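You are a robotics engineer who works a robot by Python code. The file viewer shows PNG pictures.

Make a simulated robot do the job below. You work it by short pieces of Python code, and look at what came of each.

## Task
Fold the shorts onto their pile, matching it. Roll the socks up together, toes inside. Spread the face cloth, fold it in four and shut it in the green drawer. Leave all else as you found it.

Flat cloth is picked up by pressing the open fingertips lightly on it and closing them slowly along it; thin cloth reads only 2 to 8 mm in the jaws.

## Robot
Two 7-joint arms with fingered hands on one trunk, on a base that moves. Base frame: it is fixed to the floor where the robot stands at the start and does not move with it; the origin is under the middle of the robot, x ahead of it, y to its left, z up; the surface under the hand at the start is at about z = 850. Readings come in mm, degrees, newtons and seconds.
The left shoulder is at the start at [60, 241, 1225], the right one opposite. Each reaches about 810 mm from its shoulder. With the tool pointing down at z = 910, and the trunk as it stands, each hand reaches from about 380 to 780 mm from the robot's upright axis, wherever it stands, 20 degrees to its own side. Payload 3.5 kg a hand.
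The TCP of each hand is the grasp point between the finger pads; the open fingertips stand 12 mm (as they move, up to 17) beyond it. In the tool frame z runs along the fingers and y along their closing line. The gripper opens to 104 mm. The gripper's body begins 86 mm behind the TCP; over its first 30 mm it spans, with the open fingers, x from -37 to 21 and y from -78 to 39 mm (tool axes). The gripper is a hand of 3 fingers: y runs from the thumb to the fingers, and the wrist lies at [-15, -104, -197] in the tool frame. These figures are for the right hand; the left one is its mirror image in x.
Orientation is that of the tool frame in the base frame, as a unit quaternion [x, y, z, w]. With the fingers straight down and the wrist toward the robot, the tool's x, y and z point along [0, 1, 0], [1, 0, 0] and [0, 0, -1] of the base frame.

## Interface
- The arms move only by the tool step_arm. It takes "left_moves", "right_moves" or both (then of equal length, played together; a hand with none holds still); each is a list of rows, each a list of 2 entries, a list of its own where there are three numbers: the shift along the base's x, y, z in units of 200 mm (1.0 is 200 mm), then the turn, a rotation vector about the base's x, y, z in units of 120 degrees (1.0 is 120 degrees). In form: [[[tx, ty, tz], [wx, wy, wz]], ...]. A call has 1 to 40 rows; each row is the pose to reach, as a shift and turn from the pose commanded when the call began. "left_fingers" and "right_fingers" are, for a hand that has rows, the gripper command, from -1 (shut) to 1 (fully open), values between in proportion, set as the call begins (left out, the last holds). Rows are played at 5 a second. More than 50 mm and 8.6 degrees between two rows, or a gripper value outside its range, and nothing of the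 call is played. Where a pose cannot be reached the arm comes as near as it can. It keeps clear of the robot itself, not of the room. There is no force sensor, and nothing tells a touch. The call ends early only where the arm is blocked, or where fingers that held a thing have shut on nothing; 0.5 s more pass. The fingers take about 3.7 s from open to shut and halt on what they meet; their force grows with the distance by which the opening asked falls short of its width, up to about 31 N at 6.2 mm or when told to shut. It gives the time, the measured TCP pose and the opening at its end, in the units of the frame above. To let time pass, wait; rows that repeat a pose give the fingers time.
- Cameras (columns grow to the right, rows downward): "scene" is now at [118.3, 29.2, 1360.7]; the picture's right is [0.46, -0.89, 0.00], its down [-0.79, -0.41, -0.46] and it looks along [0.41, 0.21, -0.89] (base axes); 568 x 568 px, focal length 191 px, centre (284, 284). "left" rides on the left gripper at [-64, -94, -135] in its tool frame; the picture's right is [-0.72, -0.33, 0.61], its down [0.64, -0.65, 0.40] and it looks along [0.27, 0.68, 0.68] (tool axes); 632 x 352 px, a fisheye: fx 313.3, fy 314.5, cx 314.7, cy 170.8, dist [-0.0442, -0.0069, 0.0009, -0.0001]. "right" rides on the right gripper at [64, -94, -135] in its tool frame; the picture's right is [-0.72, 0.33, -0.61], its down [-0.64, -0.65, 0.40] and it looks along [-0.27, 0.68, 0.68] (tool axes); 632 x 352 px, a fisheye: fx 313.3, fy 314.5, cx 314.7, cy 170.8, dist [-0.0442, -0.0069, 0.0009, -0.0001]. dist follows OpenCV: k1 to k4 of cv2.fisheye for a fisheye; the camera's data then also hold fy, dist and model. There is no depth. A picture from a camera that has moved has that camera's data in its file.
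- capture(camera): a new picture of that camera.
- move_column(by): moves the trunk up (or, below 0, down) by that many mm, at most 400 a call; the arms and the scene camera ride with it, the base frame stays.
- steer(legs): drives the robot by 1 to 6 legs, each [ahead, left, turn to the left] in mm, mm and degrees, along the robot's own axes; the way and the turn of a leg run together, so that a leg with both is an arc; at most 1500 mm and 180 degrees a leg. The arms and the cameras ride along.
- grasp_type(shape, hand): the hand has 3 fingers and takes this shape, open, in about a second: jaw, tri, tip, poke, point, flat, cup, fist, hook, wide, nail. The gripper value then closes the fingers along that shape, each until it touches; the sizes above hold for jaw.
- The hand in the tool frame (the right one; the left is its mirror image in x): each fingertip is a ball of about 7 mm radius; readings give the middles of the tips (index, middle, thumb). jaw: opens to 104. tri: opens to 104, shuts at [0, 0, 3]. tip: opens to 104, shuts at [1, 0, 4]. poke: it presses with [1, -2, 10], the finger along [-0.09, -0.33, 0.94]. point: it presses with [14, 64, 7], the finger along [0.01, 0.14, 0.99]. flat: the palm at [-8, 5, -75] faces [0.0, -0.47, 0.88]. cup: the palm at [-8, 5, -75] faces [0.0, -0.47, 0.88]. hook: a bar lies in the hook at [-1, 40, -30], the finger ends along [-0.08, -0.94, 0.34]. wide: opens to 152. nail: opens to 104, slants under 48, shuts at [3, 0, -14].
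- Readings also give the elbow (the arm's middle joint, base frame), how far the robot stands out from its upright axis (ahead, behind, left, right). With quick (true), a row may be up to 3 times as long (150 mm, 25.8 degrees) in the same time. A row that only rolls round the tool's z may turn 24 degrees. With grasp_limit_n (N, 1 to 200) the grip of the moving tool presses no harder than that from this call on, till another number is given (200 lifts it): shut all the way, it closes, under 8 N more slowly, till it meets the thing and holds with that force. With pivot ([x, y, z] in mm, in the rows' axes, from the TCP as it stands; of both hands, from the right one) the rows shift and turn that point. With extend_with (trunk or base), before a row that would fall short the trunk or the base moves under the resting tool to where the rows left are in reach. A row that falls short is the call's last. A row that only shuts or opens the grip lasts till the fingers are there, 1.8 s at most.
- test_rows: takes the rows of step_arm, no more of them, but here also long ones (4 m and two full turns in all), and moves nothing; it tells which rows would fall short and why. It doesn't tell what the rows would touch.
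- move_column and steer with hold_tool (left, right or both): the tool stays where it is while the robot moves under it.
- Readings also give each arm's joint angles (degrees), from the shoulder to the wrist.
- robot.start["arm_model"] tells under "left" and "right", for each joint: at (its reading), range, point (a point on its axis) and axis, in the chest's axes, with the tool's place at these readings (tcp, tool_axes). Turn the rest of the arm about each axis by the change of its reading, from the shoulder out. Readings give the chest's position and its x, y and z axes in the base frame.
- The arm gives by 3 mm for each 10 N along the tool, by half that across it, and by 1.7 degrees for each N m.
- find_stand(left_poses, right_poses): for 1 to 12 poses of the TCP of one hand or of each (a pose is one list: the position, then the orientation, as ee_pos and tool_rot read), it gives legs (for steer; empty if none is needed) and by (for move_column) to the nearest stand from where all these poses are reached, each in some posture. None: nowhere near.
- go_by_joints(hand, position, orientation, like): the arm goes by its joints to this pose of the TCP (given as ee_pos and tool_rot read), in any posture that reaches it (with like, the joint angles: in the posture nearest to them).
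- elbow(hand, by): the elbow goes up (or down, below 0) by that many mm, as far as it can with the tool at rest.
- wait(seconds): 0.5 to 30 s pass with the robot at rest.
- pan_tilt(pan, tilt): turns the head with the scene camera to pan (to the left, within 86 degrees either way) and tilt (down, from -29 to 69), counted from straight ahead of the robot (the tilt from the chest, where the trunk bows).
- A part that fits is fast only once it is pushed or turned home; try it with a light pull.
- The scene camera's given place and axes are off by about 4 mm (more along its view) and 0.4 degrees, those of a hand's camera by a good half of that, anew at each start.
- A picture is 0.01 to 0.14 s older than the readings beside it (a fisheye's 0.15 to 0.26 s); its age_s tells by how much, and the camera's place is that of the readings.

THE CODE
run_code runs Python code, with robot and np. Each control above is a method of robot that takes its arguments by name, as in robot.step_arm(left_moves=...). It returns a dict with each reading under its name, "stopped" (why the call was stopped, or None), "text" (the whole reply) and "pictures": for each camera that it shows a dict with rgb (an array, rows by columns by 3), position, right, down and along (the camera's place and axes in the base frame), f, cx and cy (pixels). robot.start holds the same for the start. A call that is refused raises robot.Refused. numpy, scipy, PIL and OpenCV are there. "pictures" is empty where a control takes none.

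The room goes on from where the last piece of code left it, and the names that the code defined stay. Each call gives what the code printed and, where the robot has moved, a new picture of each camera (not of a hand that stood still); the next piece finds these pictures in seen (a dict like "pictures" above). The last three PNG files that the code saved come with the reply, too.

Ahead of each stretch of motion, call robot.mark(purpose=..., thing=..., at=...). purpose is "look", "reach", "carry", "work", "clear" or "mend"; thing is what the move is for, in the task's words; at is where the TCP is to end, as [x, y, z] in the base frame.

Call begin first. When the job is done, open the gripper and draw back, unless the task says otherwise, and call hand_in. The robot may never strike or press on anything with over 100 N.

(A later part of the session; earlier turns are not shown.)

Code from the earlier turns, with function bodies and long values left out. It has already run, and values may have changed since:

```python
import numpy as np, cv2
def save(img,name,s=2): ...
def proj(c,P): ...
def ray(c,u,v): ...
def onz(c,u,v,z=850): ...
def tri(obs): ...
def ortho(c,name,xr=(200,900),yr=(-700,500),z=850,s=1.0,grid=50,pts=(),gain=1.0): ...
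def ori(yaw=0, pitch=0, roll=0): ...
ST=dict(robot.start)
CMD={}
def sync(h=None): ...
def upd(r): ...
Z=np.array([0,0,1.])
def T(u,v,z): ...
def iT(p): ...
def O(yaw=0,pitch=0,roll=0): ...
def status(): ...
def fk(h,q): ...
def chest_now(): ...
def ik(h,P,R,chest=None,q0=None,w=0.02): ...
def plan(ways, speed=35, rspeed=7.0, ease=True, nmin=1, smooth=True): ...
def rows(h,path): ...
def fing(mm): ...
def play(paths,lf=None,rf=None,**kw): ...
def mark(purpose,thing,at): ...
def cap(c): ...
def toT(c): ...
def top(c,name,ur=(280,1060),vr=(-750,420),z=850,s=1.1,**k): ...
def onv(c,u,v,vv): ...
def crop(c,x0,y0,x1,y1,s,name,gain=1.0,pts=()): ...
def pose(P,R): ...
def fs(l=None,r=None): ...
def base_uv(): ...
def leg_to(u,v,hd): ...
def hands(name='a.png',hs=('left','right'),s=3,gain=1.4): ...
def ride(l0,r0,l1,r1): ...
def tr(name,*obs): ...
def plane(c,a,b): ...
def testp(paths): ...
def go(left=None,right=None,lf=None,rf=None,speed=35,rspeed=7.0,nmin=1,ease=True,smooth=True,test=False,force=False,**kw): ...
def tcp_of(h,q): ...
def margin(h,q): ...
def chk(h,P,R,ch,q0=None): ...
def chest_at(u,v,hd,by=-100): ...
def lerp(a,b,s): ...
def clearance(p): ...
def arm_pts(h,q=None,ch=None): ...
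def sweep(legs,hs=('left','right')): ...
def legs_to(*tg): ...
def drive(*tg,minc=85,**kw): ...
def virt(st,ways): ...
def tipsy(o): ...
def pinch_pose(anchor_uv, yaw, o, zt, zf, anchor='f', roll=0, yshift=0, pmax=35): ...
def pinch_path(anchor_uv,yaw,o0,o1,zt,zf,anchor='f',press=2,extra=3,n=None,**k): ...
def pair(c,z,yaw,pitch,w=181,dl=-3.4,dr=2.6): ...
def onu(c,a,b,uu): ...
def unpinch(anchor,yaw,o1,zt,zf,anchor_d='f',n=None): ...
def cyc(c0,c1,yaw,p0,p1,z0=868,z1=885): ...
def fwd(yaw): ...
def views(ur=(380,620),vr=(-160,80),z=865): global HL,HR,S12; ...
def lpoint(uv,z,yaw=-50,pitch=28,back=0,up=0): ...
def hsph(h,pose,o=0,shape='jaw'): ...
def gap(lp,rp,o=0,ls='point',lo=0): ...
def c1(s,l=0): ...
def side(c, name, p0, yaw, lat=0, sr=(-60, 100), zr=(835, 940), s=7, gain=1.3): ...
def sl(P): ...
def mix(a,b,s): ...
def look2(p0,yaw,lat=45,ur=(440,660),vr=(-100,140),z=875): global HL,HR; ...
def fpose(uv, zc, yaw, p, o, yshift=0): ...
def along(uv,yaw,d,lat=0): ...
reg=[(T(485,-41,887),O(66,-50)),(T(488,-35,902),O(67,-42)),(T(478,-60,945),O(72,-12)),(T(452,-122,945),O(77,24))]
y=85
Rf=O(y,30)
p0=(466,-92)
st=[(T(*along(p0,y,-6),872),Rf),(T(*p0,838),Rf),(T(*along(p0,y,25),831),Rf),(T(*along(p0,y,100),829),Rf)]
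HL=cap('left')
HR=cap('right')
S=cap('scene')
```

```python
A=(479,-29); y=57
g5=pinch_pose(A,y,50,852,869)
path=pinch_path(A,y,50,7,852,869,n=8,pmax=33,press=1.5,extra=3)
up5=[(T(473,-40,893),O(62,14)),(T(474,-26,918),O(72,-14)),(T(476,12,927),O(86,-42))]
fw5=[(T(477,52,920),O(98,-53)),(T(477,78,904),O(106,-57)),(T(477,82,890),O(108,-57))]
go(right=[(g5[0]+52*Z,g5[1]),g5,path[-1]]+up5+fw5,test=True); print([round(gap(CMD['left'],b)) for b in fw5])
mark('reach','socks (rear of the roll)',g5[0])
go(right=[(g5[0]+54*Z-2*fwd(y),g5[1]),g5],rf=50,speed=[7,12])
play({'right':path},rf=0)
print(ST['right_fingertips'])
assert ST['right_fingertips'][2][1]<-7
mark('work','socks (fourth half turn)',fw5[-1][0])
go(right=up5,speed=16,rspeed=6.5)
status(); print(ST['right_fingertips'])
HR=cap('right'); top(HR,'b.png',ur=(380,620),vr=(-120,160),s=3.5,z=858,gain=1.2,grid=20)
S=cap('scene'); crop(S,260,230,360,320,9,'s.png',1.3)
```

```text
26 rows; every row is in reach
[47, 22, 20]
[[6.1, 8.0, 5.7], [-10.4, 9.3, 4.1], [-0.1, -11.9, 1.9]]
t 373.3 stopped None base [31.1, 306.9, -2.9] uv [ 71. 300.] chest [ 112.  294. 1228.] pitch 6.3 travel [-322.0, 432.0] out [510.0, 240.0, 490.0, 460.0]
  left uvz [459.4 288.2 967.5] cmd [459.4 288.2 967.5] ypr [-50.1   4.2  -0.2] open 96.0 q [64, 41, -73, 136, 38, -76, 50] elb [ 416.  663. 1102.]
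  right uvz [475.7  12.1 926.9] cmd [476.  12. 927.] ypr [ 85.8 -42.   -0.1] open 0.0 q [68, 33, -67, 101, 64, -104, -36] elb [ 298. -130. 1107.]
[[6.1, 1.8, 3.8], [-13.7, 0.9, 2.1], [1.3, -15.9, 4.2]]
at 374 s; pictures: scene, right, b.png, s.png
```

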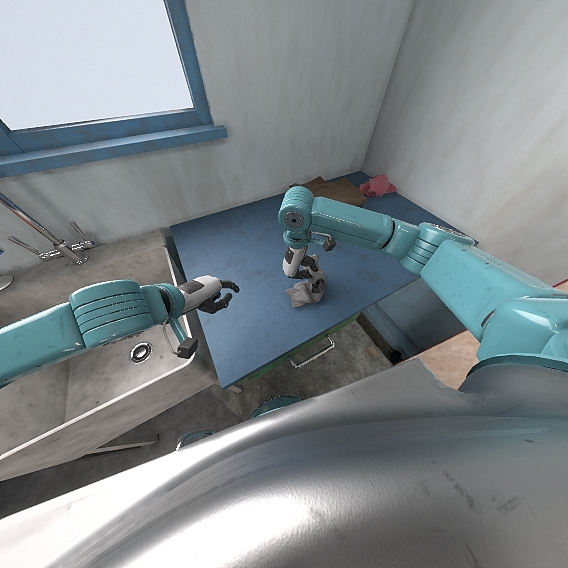

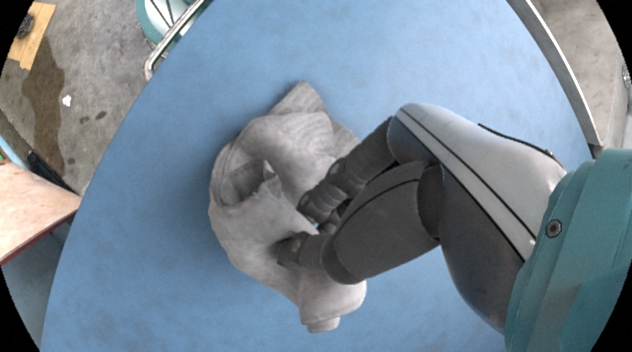

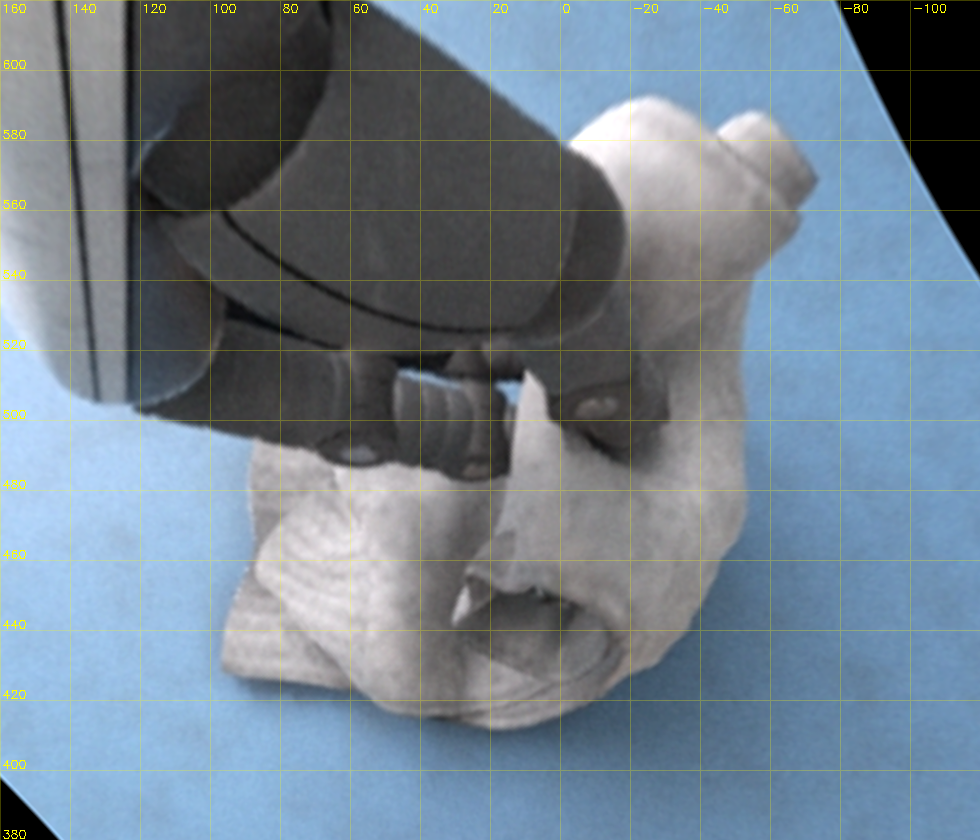

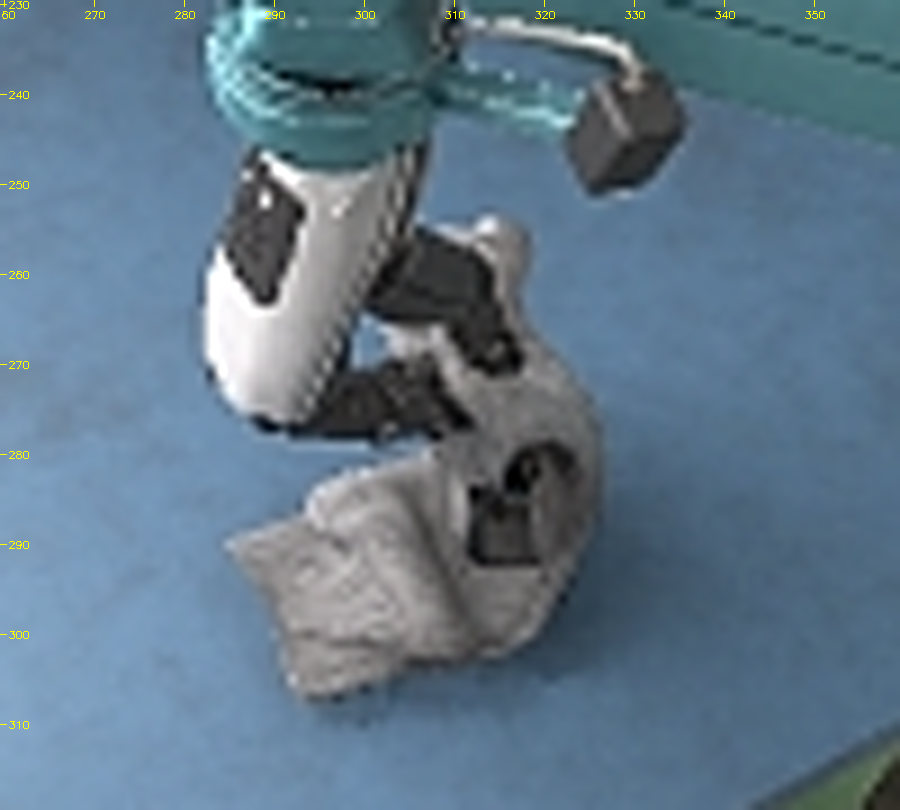

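```python
fw5=[(T(470,40,920),O(95,-53)),(T(460,60,902),O(100,-58)),(T(457,62,882),O(102,-60))]
print([round(gap(CMD['left'],b)) for b in fw5])
mark('work','socks (fourth half turn)',fw5[-1][0])
go(right=fw5,speed=[14,12,8],rspeed=5)
status(); print(ST['right_fingertips'])
HR=cap('right'); top(HR,'b.png',ur=(360,600),vr=(-100,180),s=3.5,z=865,gain=1.2,grid=20)
S=cap('scene'); crop(S,260,240,350,330,10,'s.png',1.3)
HL=cap('left'); crop(HL,330,0,530,170,5,'l0.png',1.3)
```

```text
[59, 38, 27]
t 376.3 stopped None base [31.1, 306.9, -2.9] uv [ 71. 300.] chest [ 112.  294. 1228.] pitch 6.3 travel [-322.0, 432.0] out [440.0, 240.0, 490.0, 380.0]
  left uvz [459.5 288.3 967.4] cmd [459.4 288.2 967.5] ypr [-50.1   4.2  -0.2] open 96.0 q [64, 41, -73, 136, 38, -76, 50] elb [ 416.  663. 1103.]
  right uvz [456.5  61.9 882.3] cmd [457.  62. 882.] ypr [101.7 -59.9  -0.4] open 0.0 q [78, 21, -98, 102, 59, -100, -28] elb [ 344.  -74. 1129.]
[[6.1, 1.0, 3.4], [-11.4, 0.1, 3.1], [1.2, -16.1, 5.0]]
at 376 s; pictures: scene, right, b.png, s.png, l0.png
```

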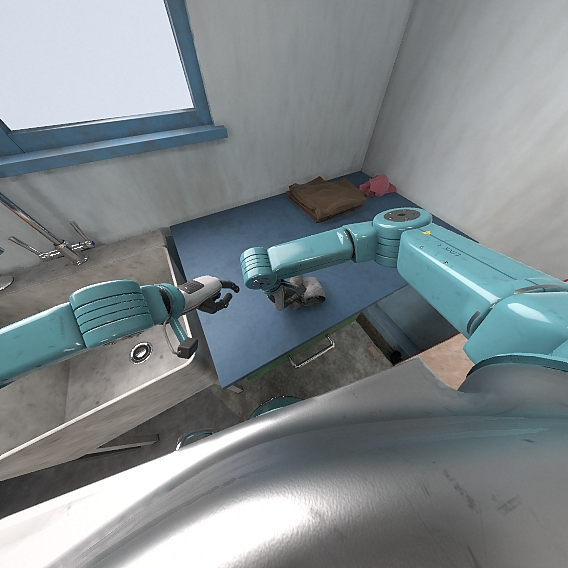

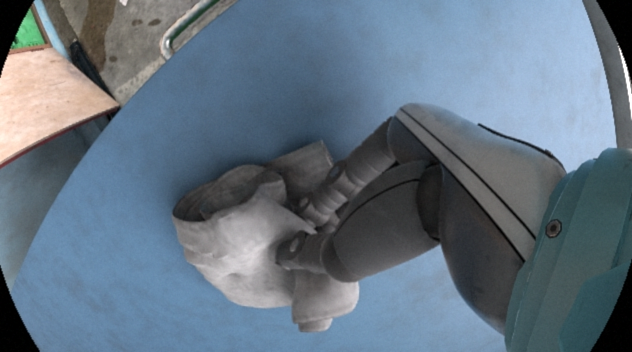

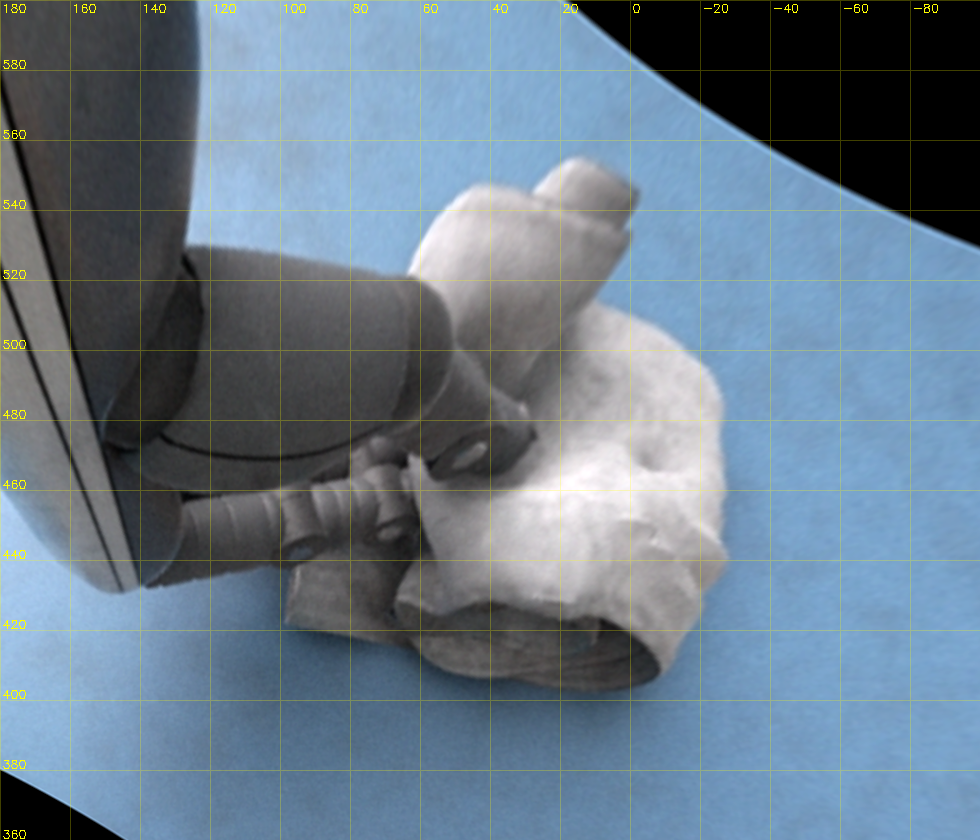

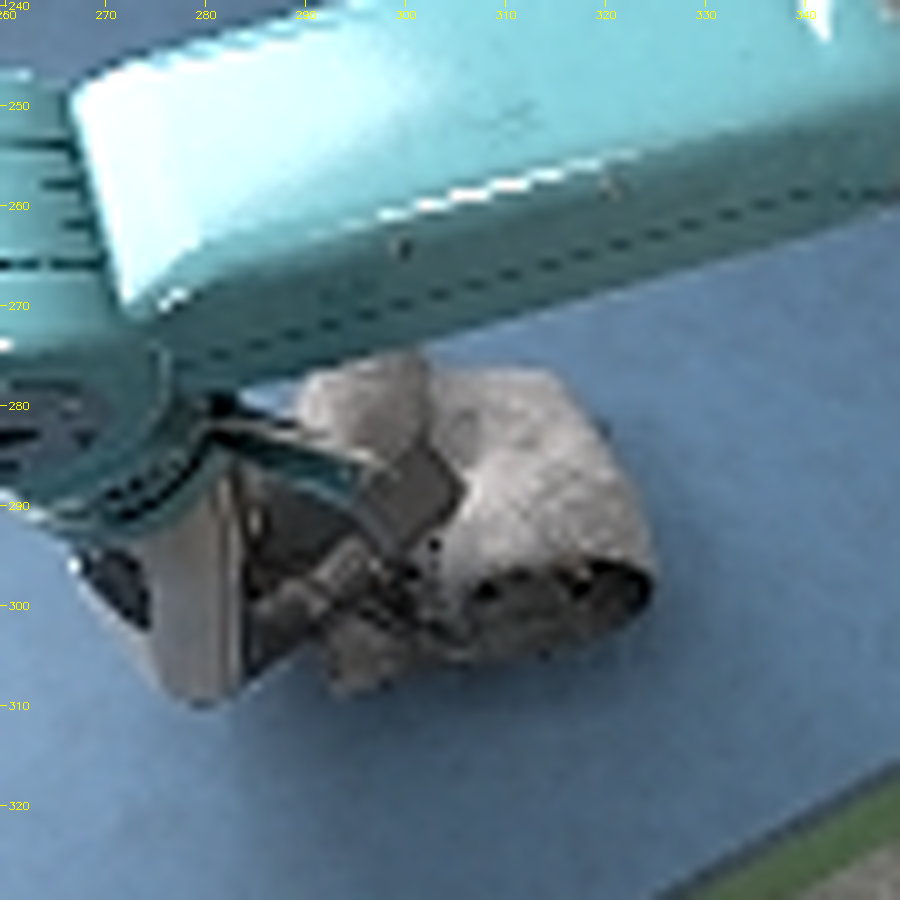

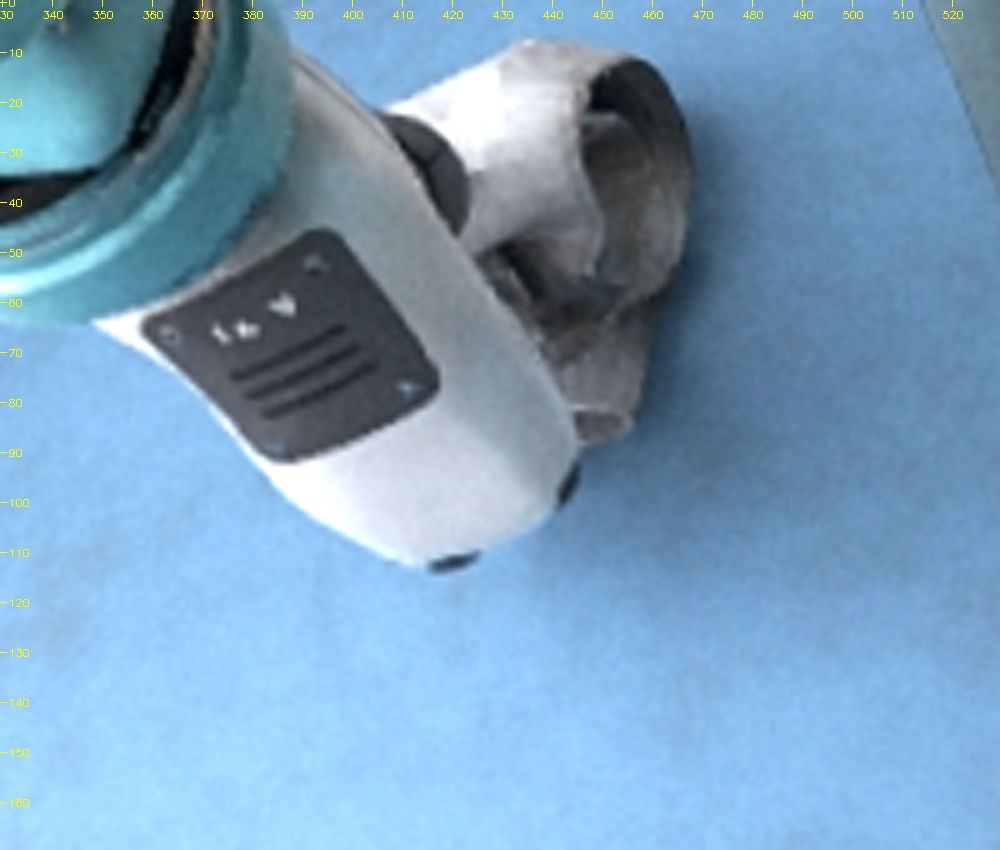

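```python
reg=[(T(457,62,890),O(102,-48)),(T(457,64,899),O(102,-40)),(T(460,55,925),O(98,-25)),(T(462,30,950),O(94,0))]
print([round(gap(CMD['left'],b,50)) for b in reg])
mark('clear','socks',reg[-1][0])
go(right=reg,rf=90,speed=[1.7,2.5,12,20],rspeed=7)
status(); print(ST['right_fingertips'])
HR=cap('right'); top(HR,'b.png',ur=(360,600),vr=(-100,180),s=3.5,z=868,gain=1.2,grid=20)
S=cap('scene'); crop(S,260,240,350,330,10,'s.png',1.3)
HL=cap('left'); crop(HL,350,0,510,140,6,'l0.png',1.3)
```

```text
[52, 63, 92, 136]
t 380.1 stopped None base [31.1, 306.9, -2.9] uv [ 71. 300.] chest [ 112.  294. 1228.] pitch 6.4 travel [-322.0, 432.0] out [520.0, 240.0, 490.0, 540.0]
  left uvz [459.4 288.3 967.6] cmd [459.4 288.2 967.5] ypr [-50.1   4.2  -0.2] open 96.0 q [64, 41, -73, 137, 38, -76, 50] elb [ 416.  663. 1102.]
  right uvz [461.9  30.2 950.5] cmd [462.  30. 950.] ypr [93.5  0.2 -0.3] open 89.6 q [69, 52, -67, 98, 107, -76, -65] elb [ 232. -199. 1141.]
[[6.6, 51.5, 3.9], [-11.0, 52.8, 2.4], [0.1, -53.4, 3.3]]
at 380 s; pictures: scene, right, b.png, s.png, l0.png
```

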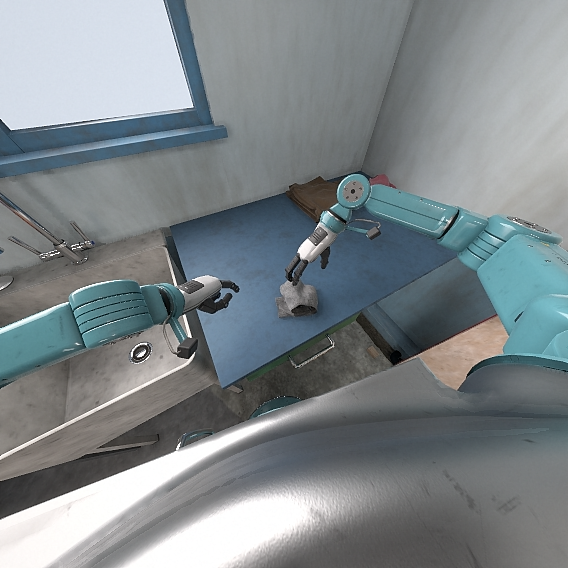

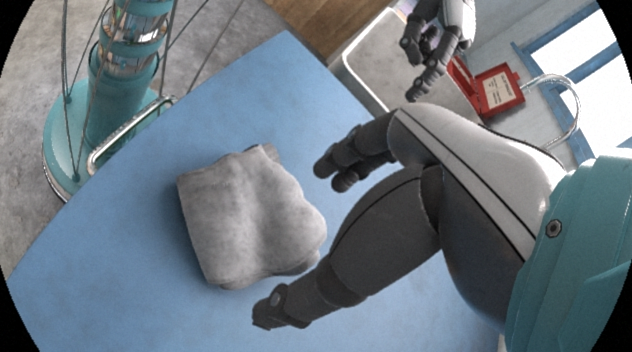

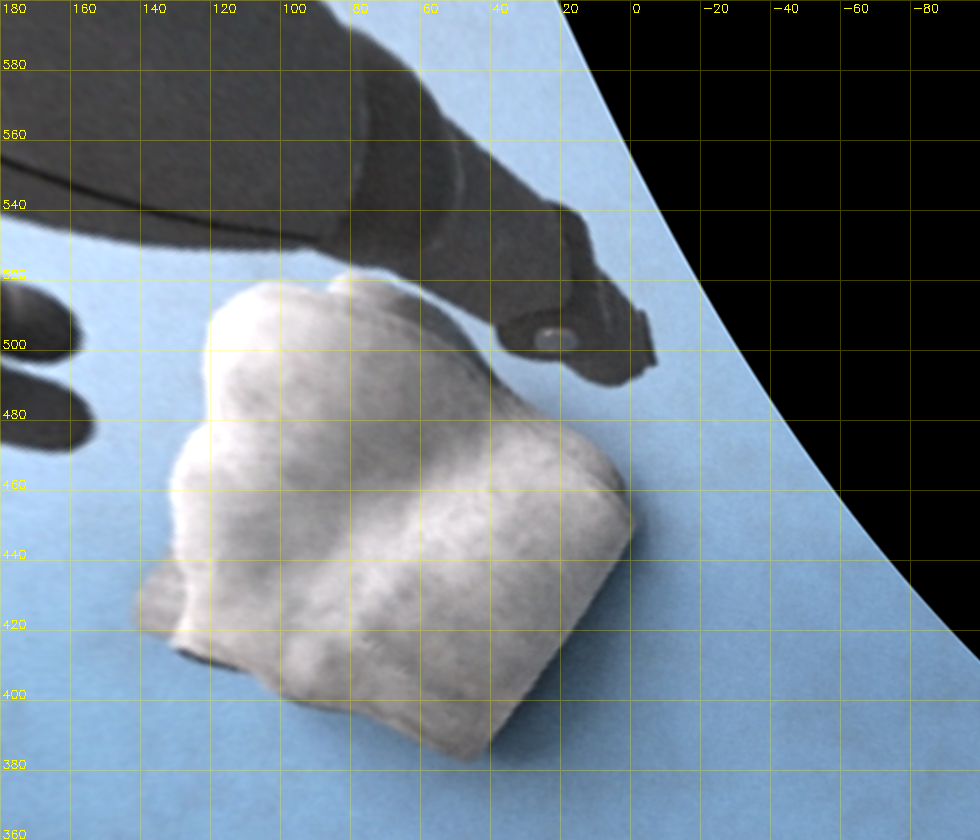

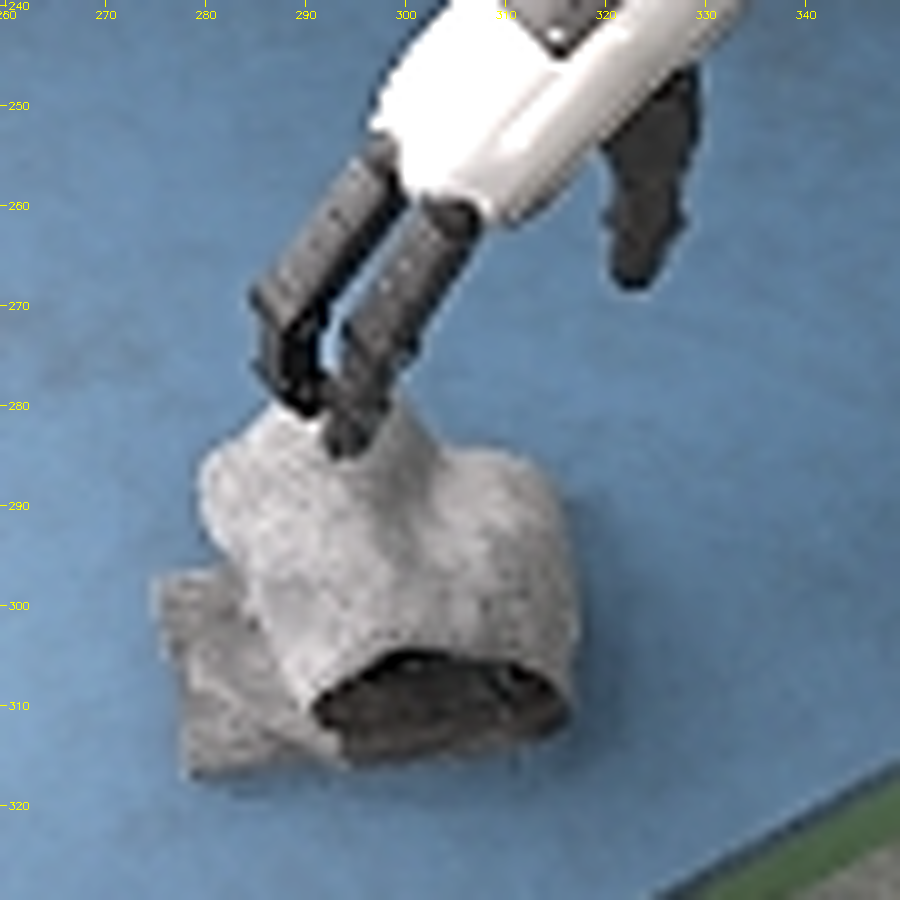

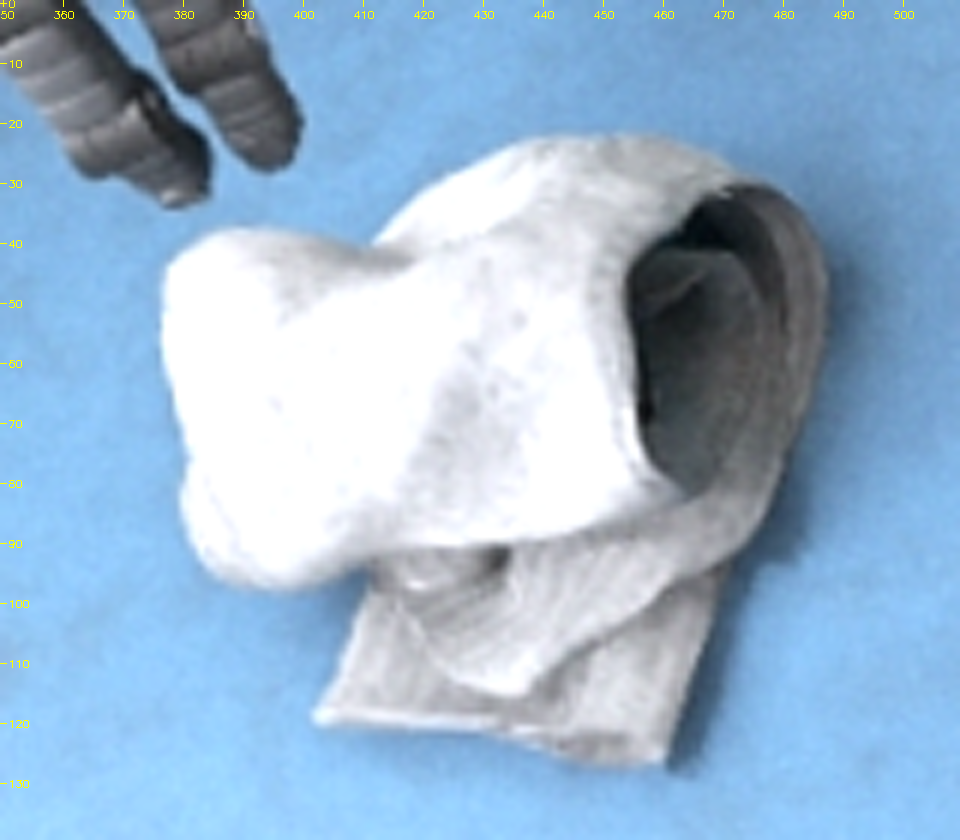

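```python
def pr(n,P): print(n,np.round(iT(P)))
pr('cuff near',onz(HL,460.5,126,855)); pr('cuff far',onz(HL,402,119,855))
pr('cuff near S',onz(S,278.5,317,855)); pr('cuff far S',onz(S,274.8,297.5,855))
P,e=tri([(HL,463,82),(S,290.5,311)]); pr('front near',P); print(e)
P,e=tri([(HL,394,93),(S,280,288),(HR,299,190)]); pr('front far',P); print(e)
P,e=tri([(HL,383,46),(HR,322,230)]); pr('ear',P); print(e)
pr('rear near',onz(HR,177,181,866)); pr('rear far',onz(HR,209,283,866))
```

```text
cuff near [422. 147. 855.]
cuff far [491. 125. 855.]
cuff near S [418. 155. 855.]
cuff far S [483. 134. 855.]
front near [406. 122. 887.]
[np.float64(1.765938487093338), np.float64(1.7659384870934984)]
front far [479. 114. 886.]
[np.float64(5.718097453656788), np.float64(7.373433127698706), np.float64(12.637937113887535)]
ear [488.  69. 915.]
[np.float64(0.40604095052787925), np.float64(0.40604095052807415)]
rear near [385.  45. 866.]
rear far [452.  -1. 866.]
at 380 s; pictures: none, as the robot has not moved
```

```python
A=(437,56); y=60
g6=pinch_pose(A,y,48,852,870)
path=pinch_path(A,y,48,8,852,870,n=8,pmax=33,press=1.5,extra=3)
up6=[(T(433,47,891),O(63,14)),(T(438,62,911),O(70,-14)),(T(446,92,917),O(78,-38))]
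fw6=[(T(455,125,910),O(86,-50)),(T(460,142,898),O(90,-54))]
l1=lpoint((500,305),985,-55,4)
go(right=[(g6[0]+62*Z,g6[1]),g6,path[-1]]+up6+fw6,left=[l1]*8,test=True); print([round(gap(l1,b)) for b in fw6])
mark('reach','socks (rear of the roll)',g6[0])
go(right=[(g6[0]+58*Z-2*fwd(y),g6[1]),g6],left=[mix(CMD['left'],l1,.55),l1],rf=48,speed=[7,12])
play({'right':path},rf=0)
print(ST['right_fingertips'])
assert ST['right_fingertips'][2][1]<-7
mark('work','socks (last quarter turn)',fw6[-1][0])
go(right=up6,speed=15,rspeed=6.5)
status(); print(ST['right_fingertips'])
HR=cap('right'); top(HR,'b.png',ur=(340,580),vr=(-40,240),s=3.5,z=858,gain=1.2,grid=20)
S=cap('scene'); crop(S,240,250,340,340,9,'s.png',1.3)
HL=cap('left'); crop(HL,330,0,530,170,5,'l0.png',1.3)
```

```text
27 rows; every row is in reach
[54, 33]
[[5.9, 4.7, 4.8], [-12.8, 4.2, 3.1], [-1.0, -13.8, 3.0]]
t 389.6 stopped None base [31.1, 306.9, -2.9] uv [ 71. 300.] chest [ 112.  294. 1227.] pitch 6.4 travel [-322.0, 432.0] out [460.0, 240.0, 560.0, 420.0]
  left uvz [474.6 365.5 987.9] cmd [474.6 365.7 987.5] ypr [-54.6   4.    0.2] open 96.0 q [65, 60, -68, 140, 54, -63, 35] elb [ 370.  745. 1146.]
  right uvz [445.8  91.9 917.8] cmd [446.  92. 917.] ypr [ 77.6 -37.9  -0.2] open 0.0 q [81, 29, -88, 106, 75, -89, -12] elb [ 329. -115. 1152.]
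[[6.3, 2.0, 4.1], [-9.8, 2.4, 2.8], [1.2, -15.8, 3.2]]
at 392 s; pictures: scene, right, left, b.png, s.png, l0.png
```

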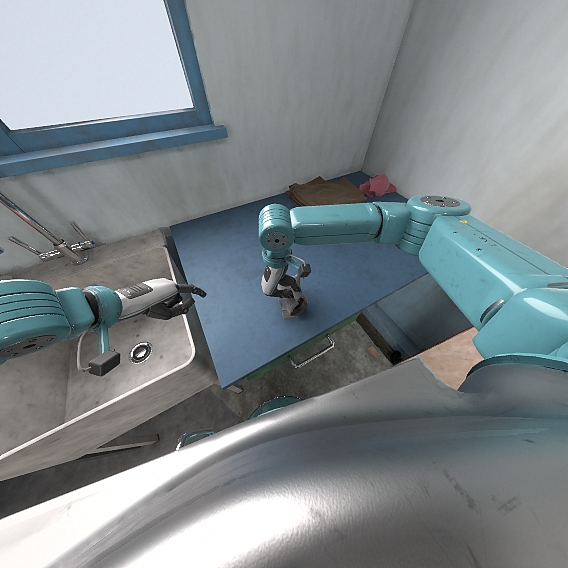

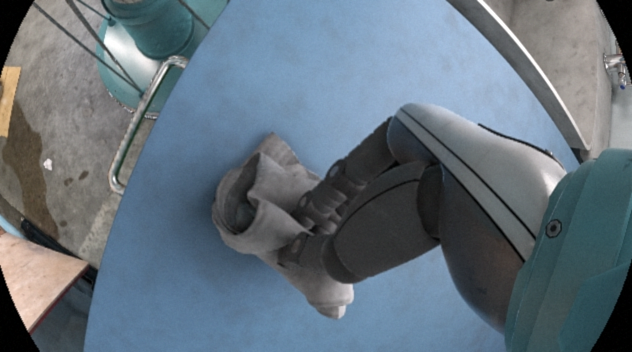

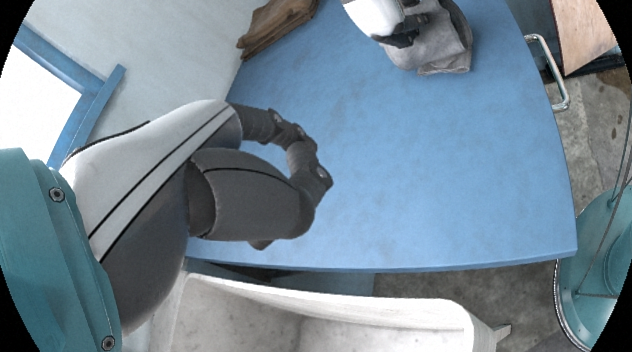

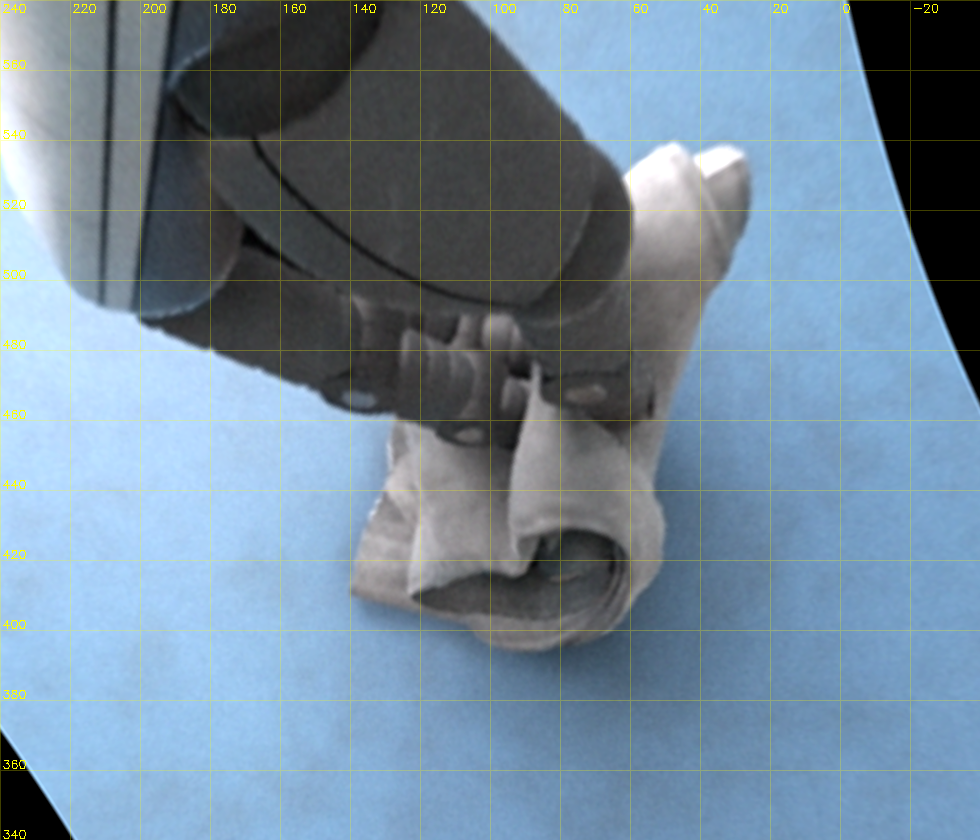

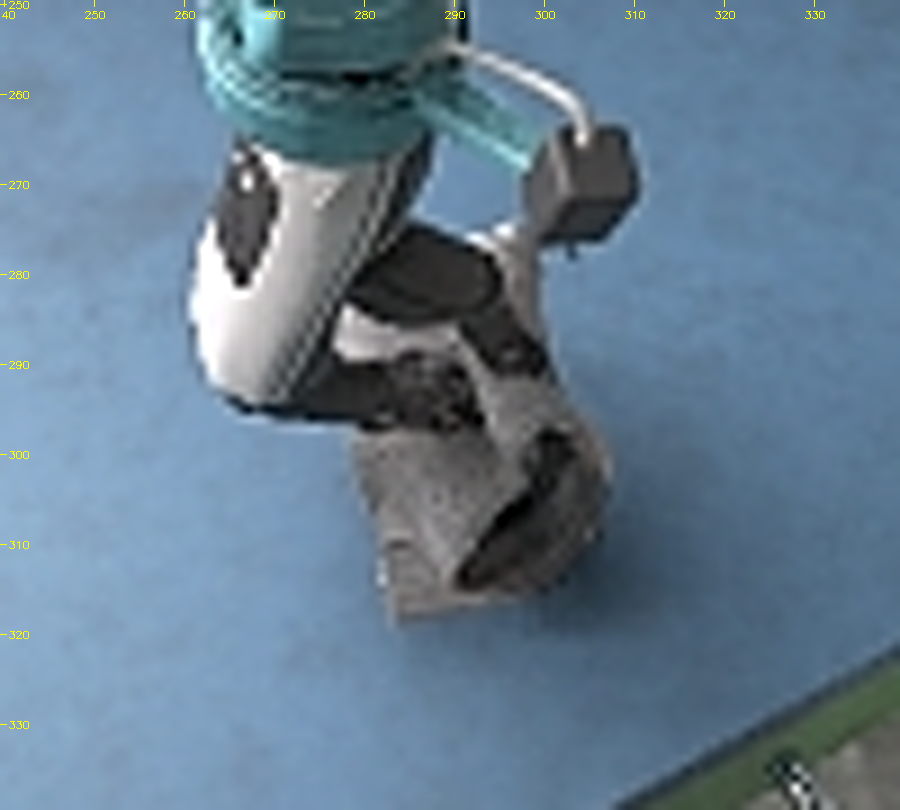

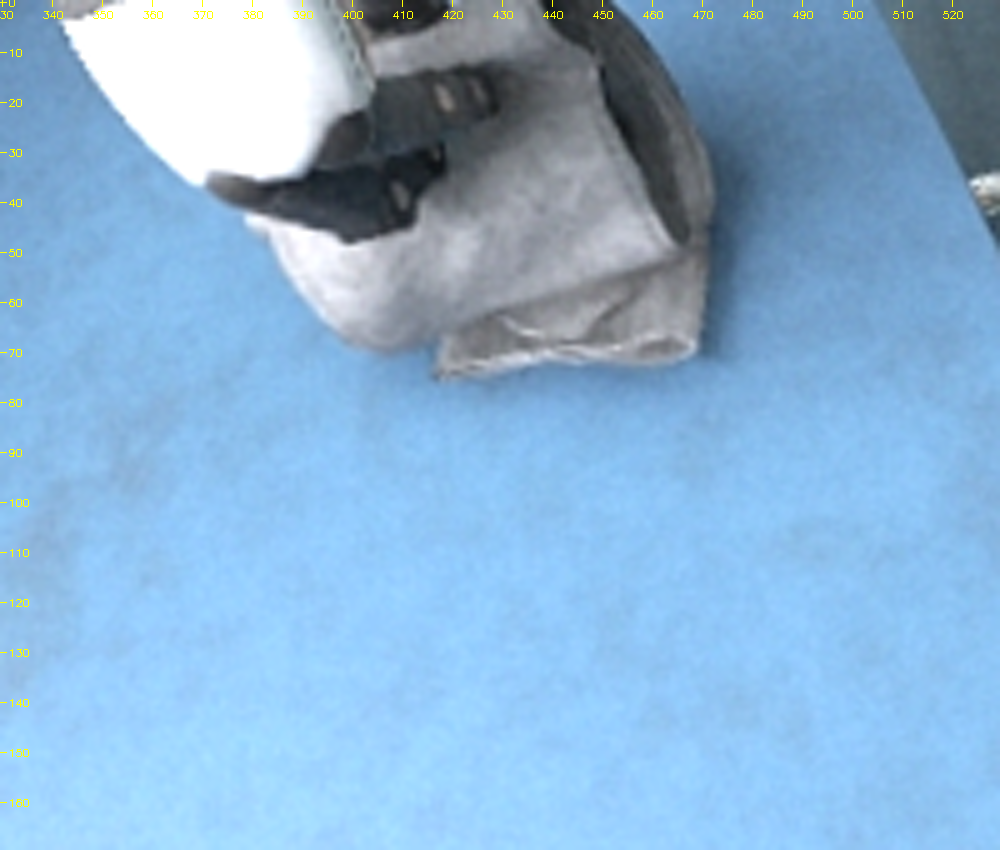

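```python
fw6=[(T(452,119,924),O(82,-48)),(T(459,147,916),O(87,-54)),(T(461,154,898),O(90,-55))]
print([round(gap(CMD['left'],b)) for b in fw6])
mark('work','socks (last quarter turn)',fw6[-1][0])
go(right=fw6,speed=[12,12,8],rspeed=5)
status(); print(ST['right_fingertips'])
HR=cap('right'); top(HR,'b.png',ur=(340,580),vr=(-20,260),s=3.5,z=865,gain=1.2,grid=20)
S=cap('scene'); crop(S,230,250,330,340,9,'s.png',1.3)
HL=cap('left'); crop(HL,330,0,530,170,5,'l0.png',1.3)
```

```text
[66, 27, 22]
t 394.7 stopped None base [31.1, 306.9, -2.9] uv [ 71. 300.] chest [ 112.  294. 1227.] pitch 6.4 travel [-322.0, 432.0] out [450.0, 240.0, 560.0, 300.0]
  left uvz [474.6 365.8 987.8] cmd [474.6 365.7 987.5] ypr [-54.6   4.    0.2] open 96.0 q [65, 60, -68, 140, 54, -63, 35] elb [ 370.  745. 1146.]
  right uvz [461.3 154.1 898.1] cmd [461. 154. 898.] ypr [ 89.6 -54.8  -0.2] open 0.0 q [82, 6, -98, 89, 71, -98, -15] elb [ 3.760e+02 -1.000e+00  1.148e+03]
[[6.3, 2.0, 4.1], [-9.8, 2.4, 2.8], [1.2, -15.8, 3.2]]
at 397 s; pictures: scene, right, b.png, s.png, l0.png
```

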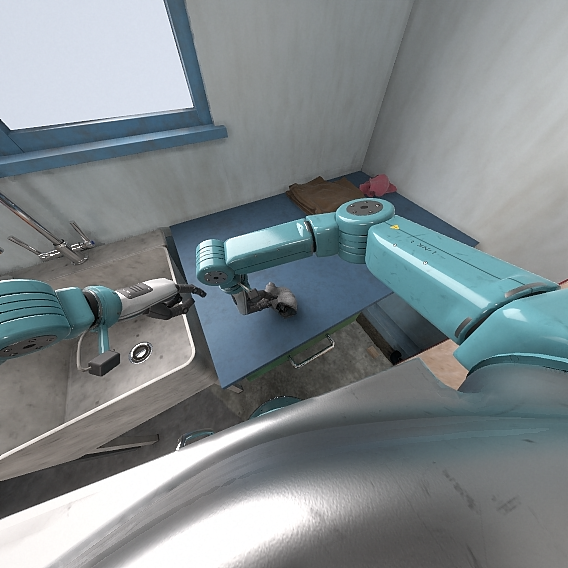

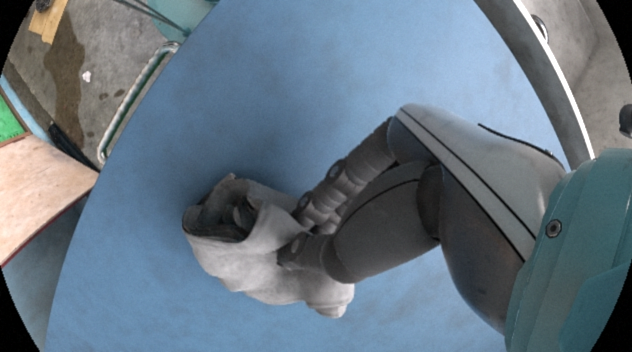

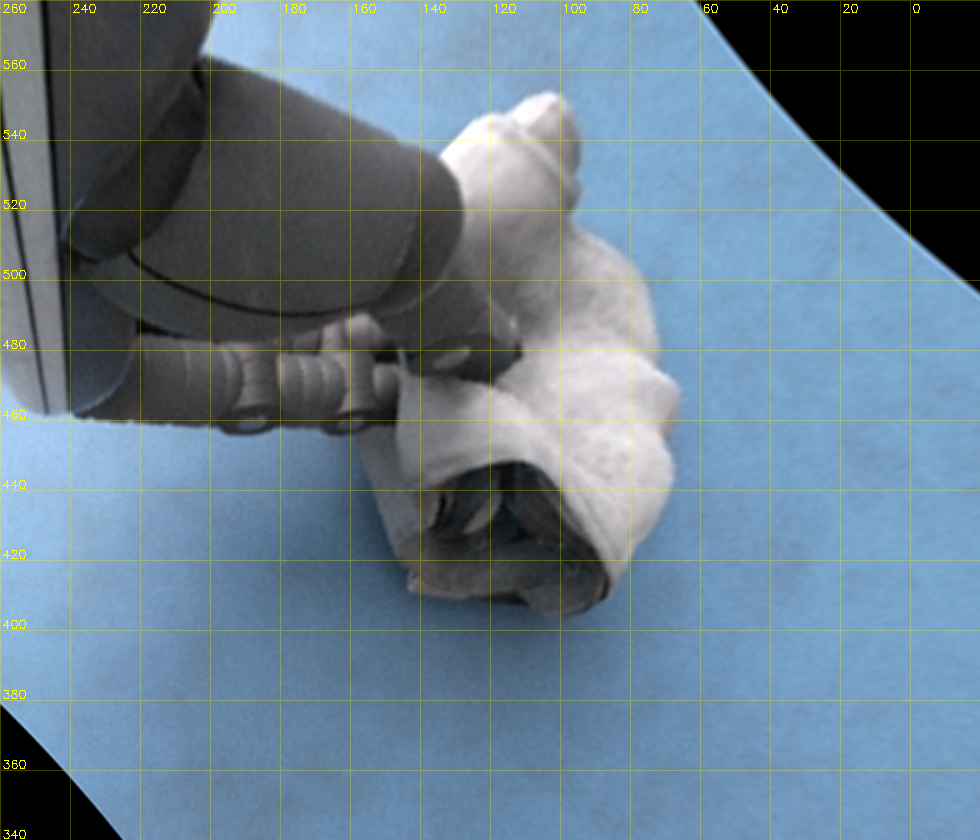

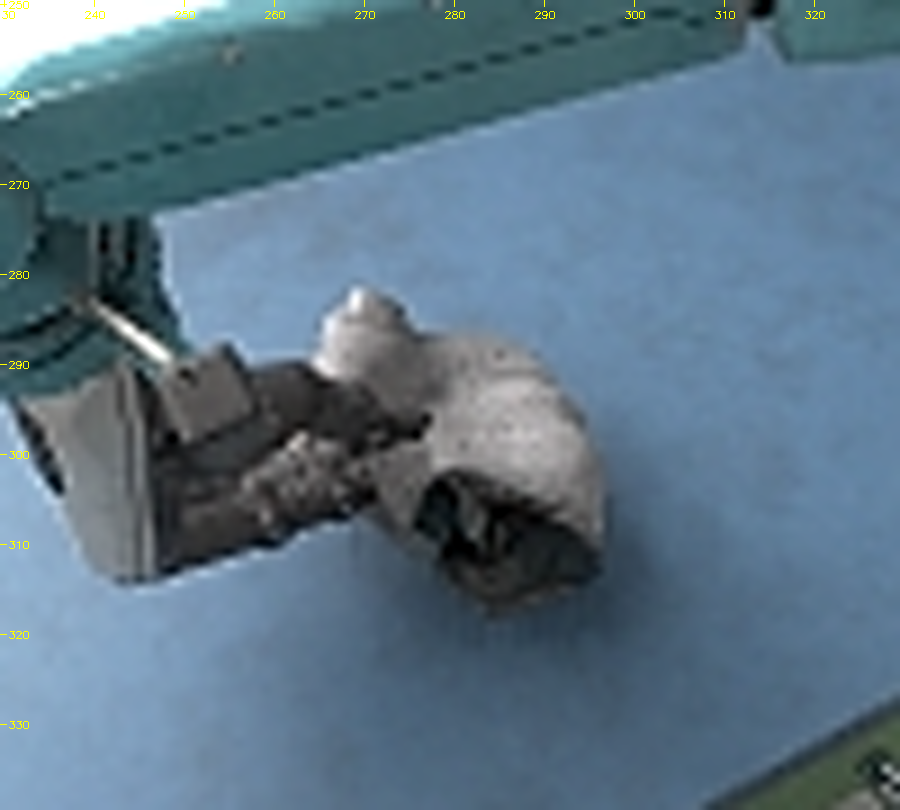

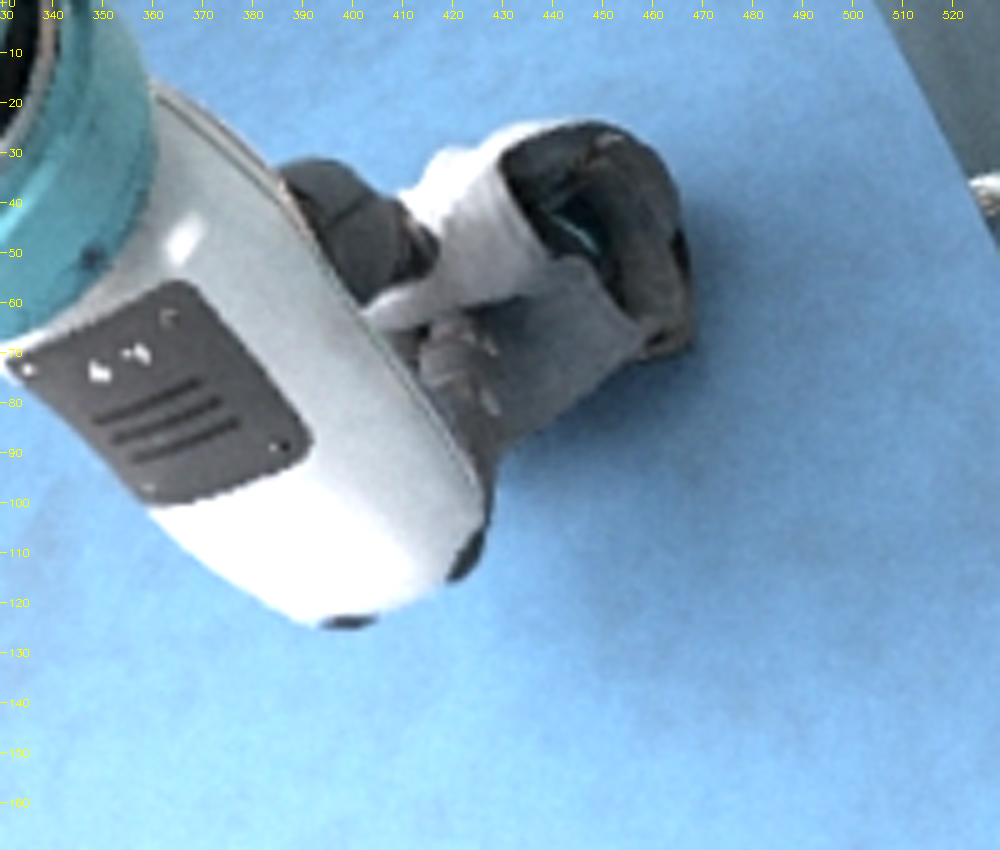

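```python
fw7=[(T(463,170,896),O(90,-56)),(T(464,182,884),O(90,-58))]
l1=lpoint((505,335),995,-58,4)
print([round(gap(l1,b)) for b in fw7])
mark('work','socks (last quarter turn)',fw7[-1][0])
go(right=fw7,left=[l1,l1],speed=[14,7],rspeed=5)
status(); print(ST['right_fingertips'])
HR=cap('right'); top(HR,'b.png',ur=(340,580),vr=(0,280),s=3.5,z=865,gain=1.2,grid=20)
S=cap('scene'); crop(S,220,250,320,340,9,'s.png',1.3)
HL=cap('left'); crop(HL,330,0,530,170,5,'l0.png',1.3)
```

```text
[32, 9]
t 399.1 stopped None base [31.1, 306.9, -2.9] uv [ 71. 300.] chest [ 112.  294. 1227.] pitch 6.4 travel [-322.0, 432.0] out [440.0, 240.0, 580.0, 300.0]
  left uvz [483.2 396.8 997.8] cmd [482.8 397.  997.5] ypr [-57.7   4.    0.2] open 96.0 q [66, 68, -66, 138, 64, -57, 24] elb [ 347.  770. 1166.]
  right uvz [463.7 182.1 883.5] cmd [464. 182. 884.] ypr [ 89.2 -57.8  -0.5] open 0.0 q [80, -2, -100, 80, 70, -99, -15] elb [ 378.   39. 1138.]
[[6.3, 2.0, 4.1], [-9.8, 2.4, 2.8], [1.2, -15.8, 3.2]]
at 399 s; pictures: scene, right, left, b.png, s.png, l0.png
```

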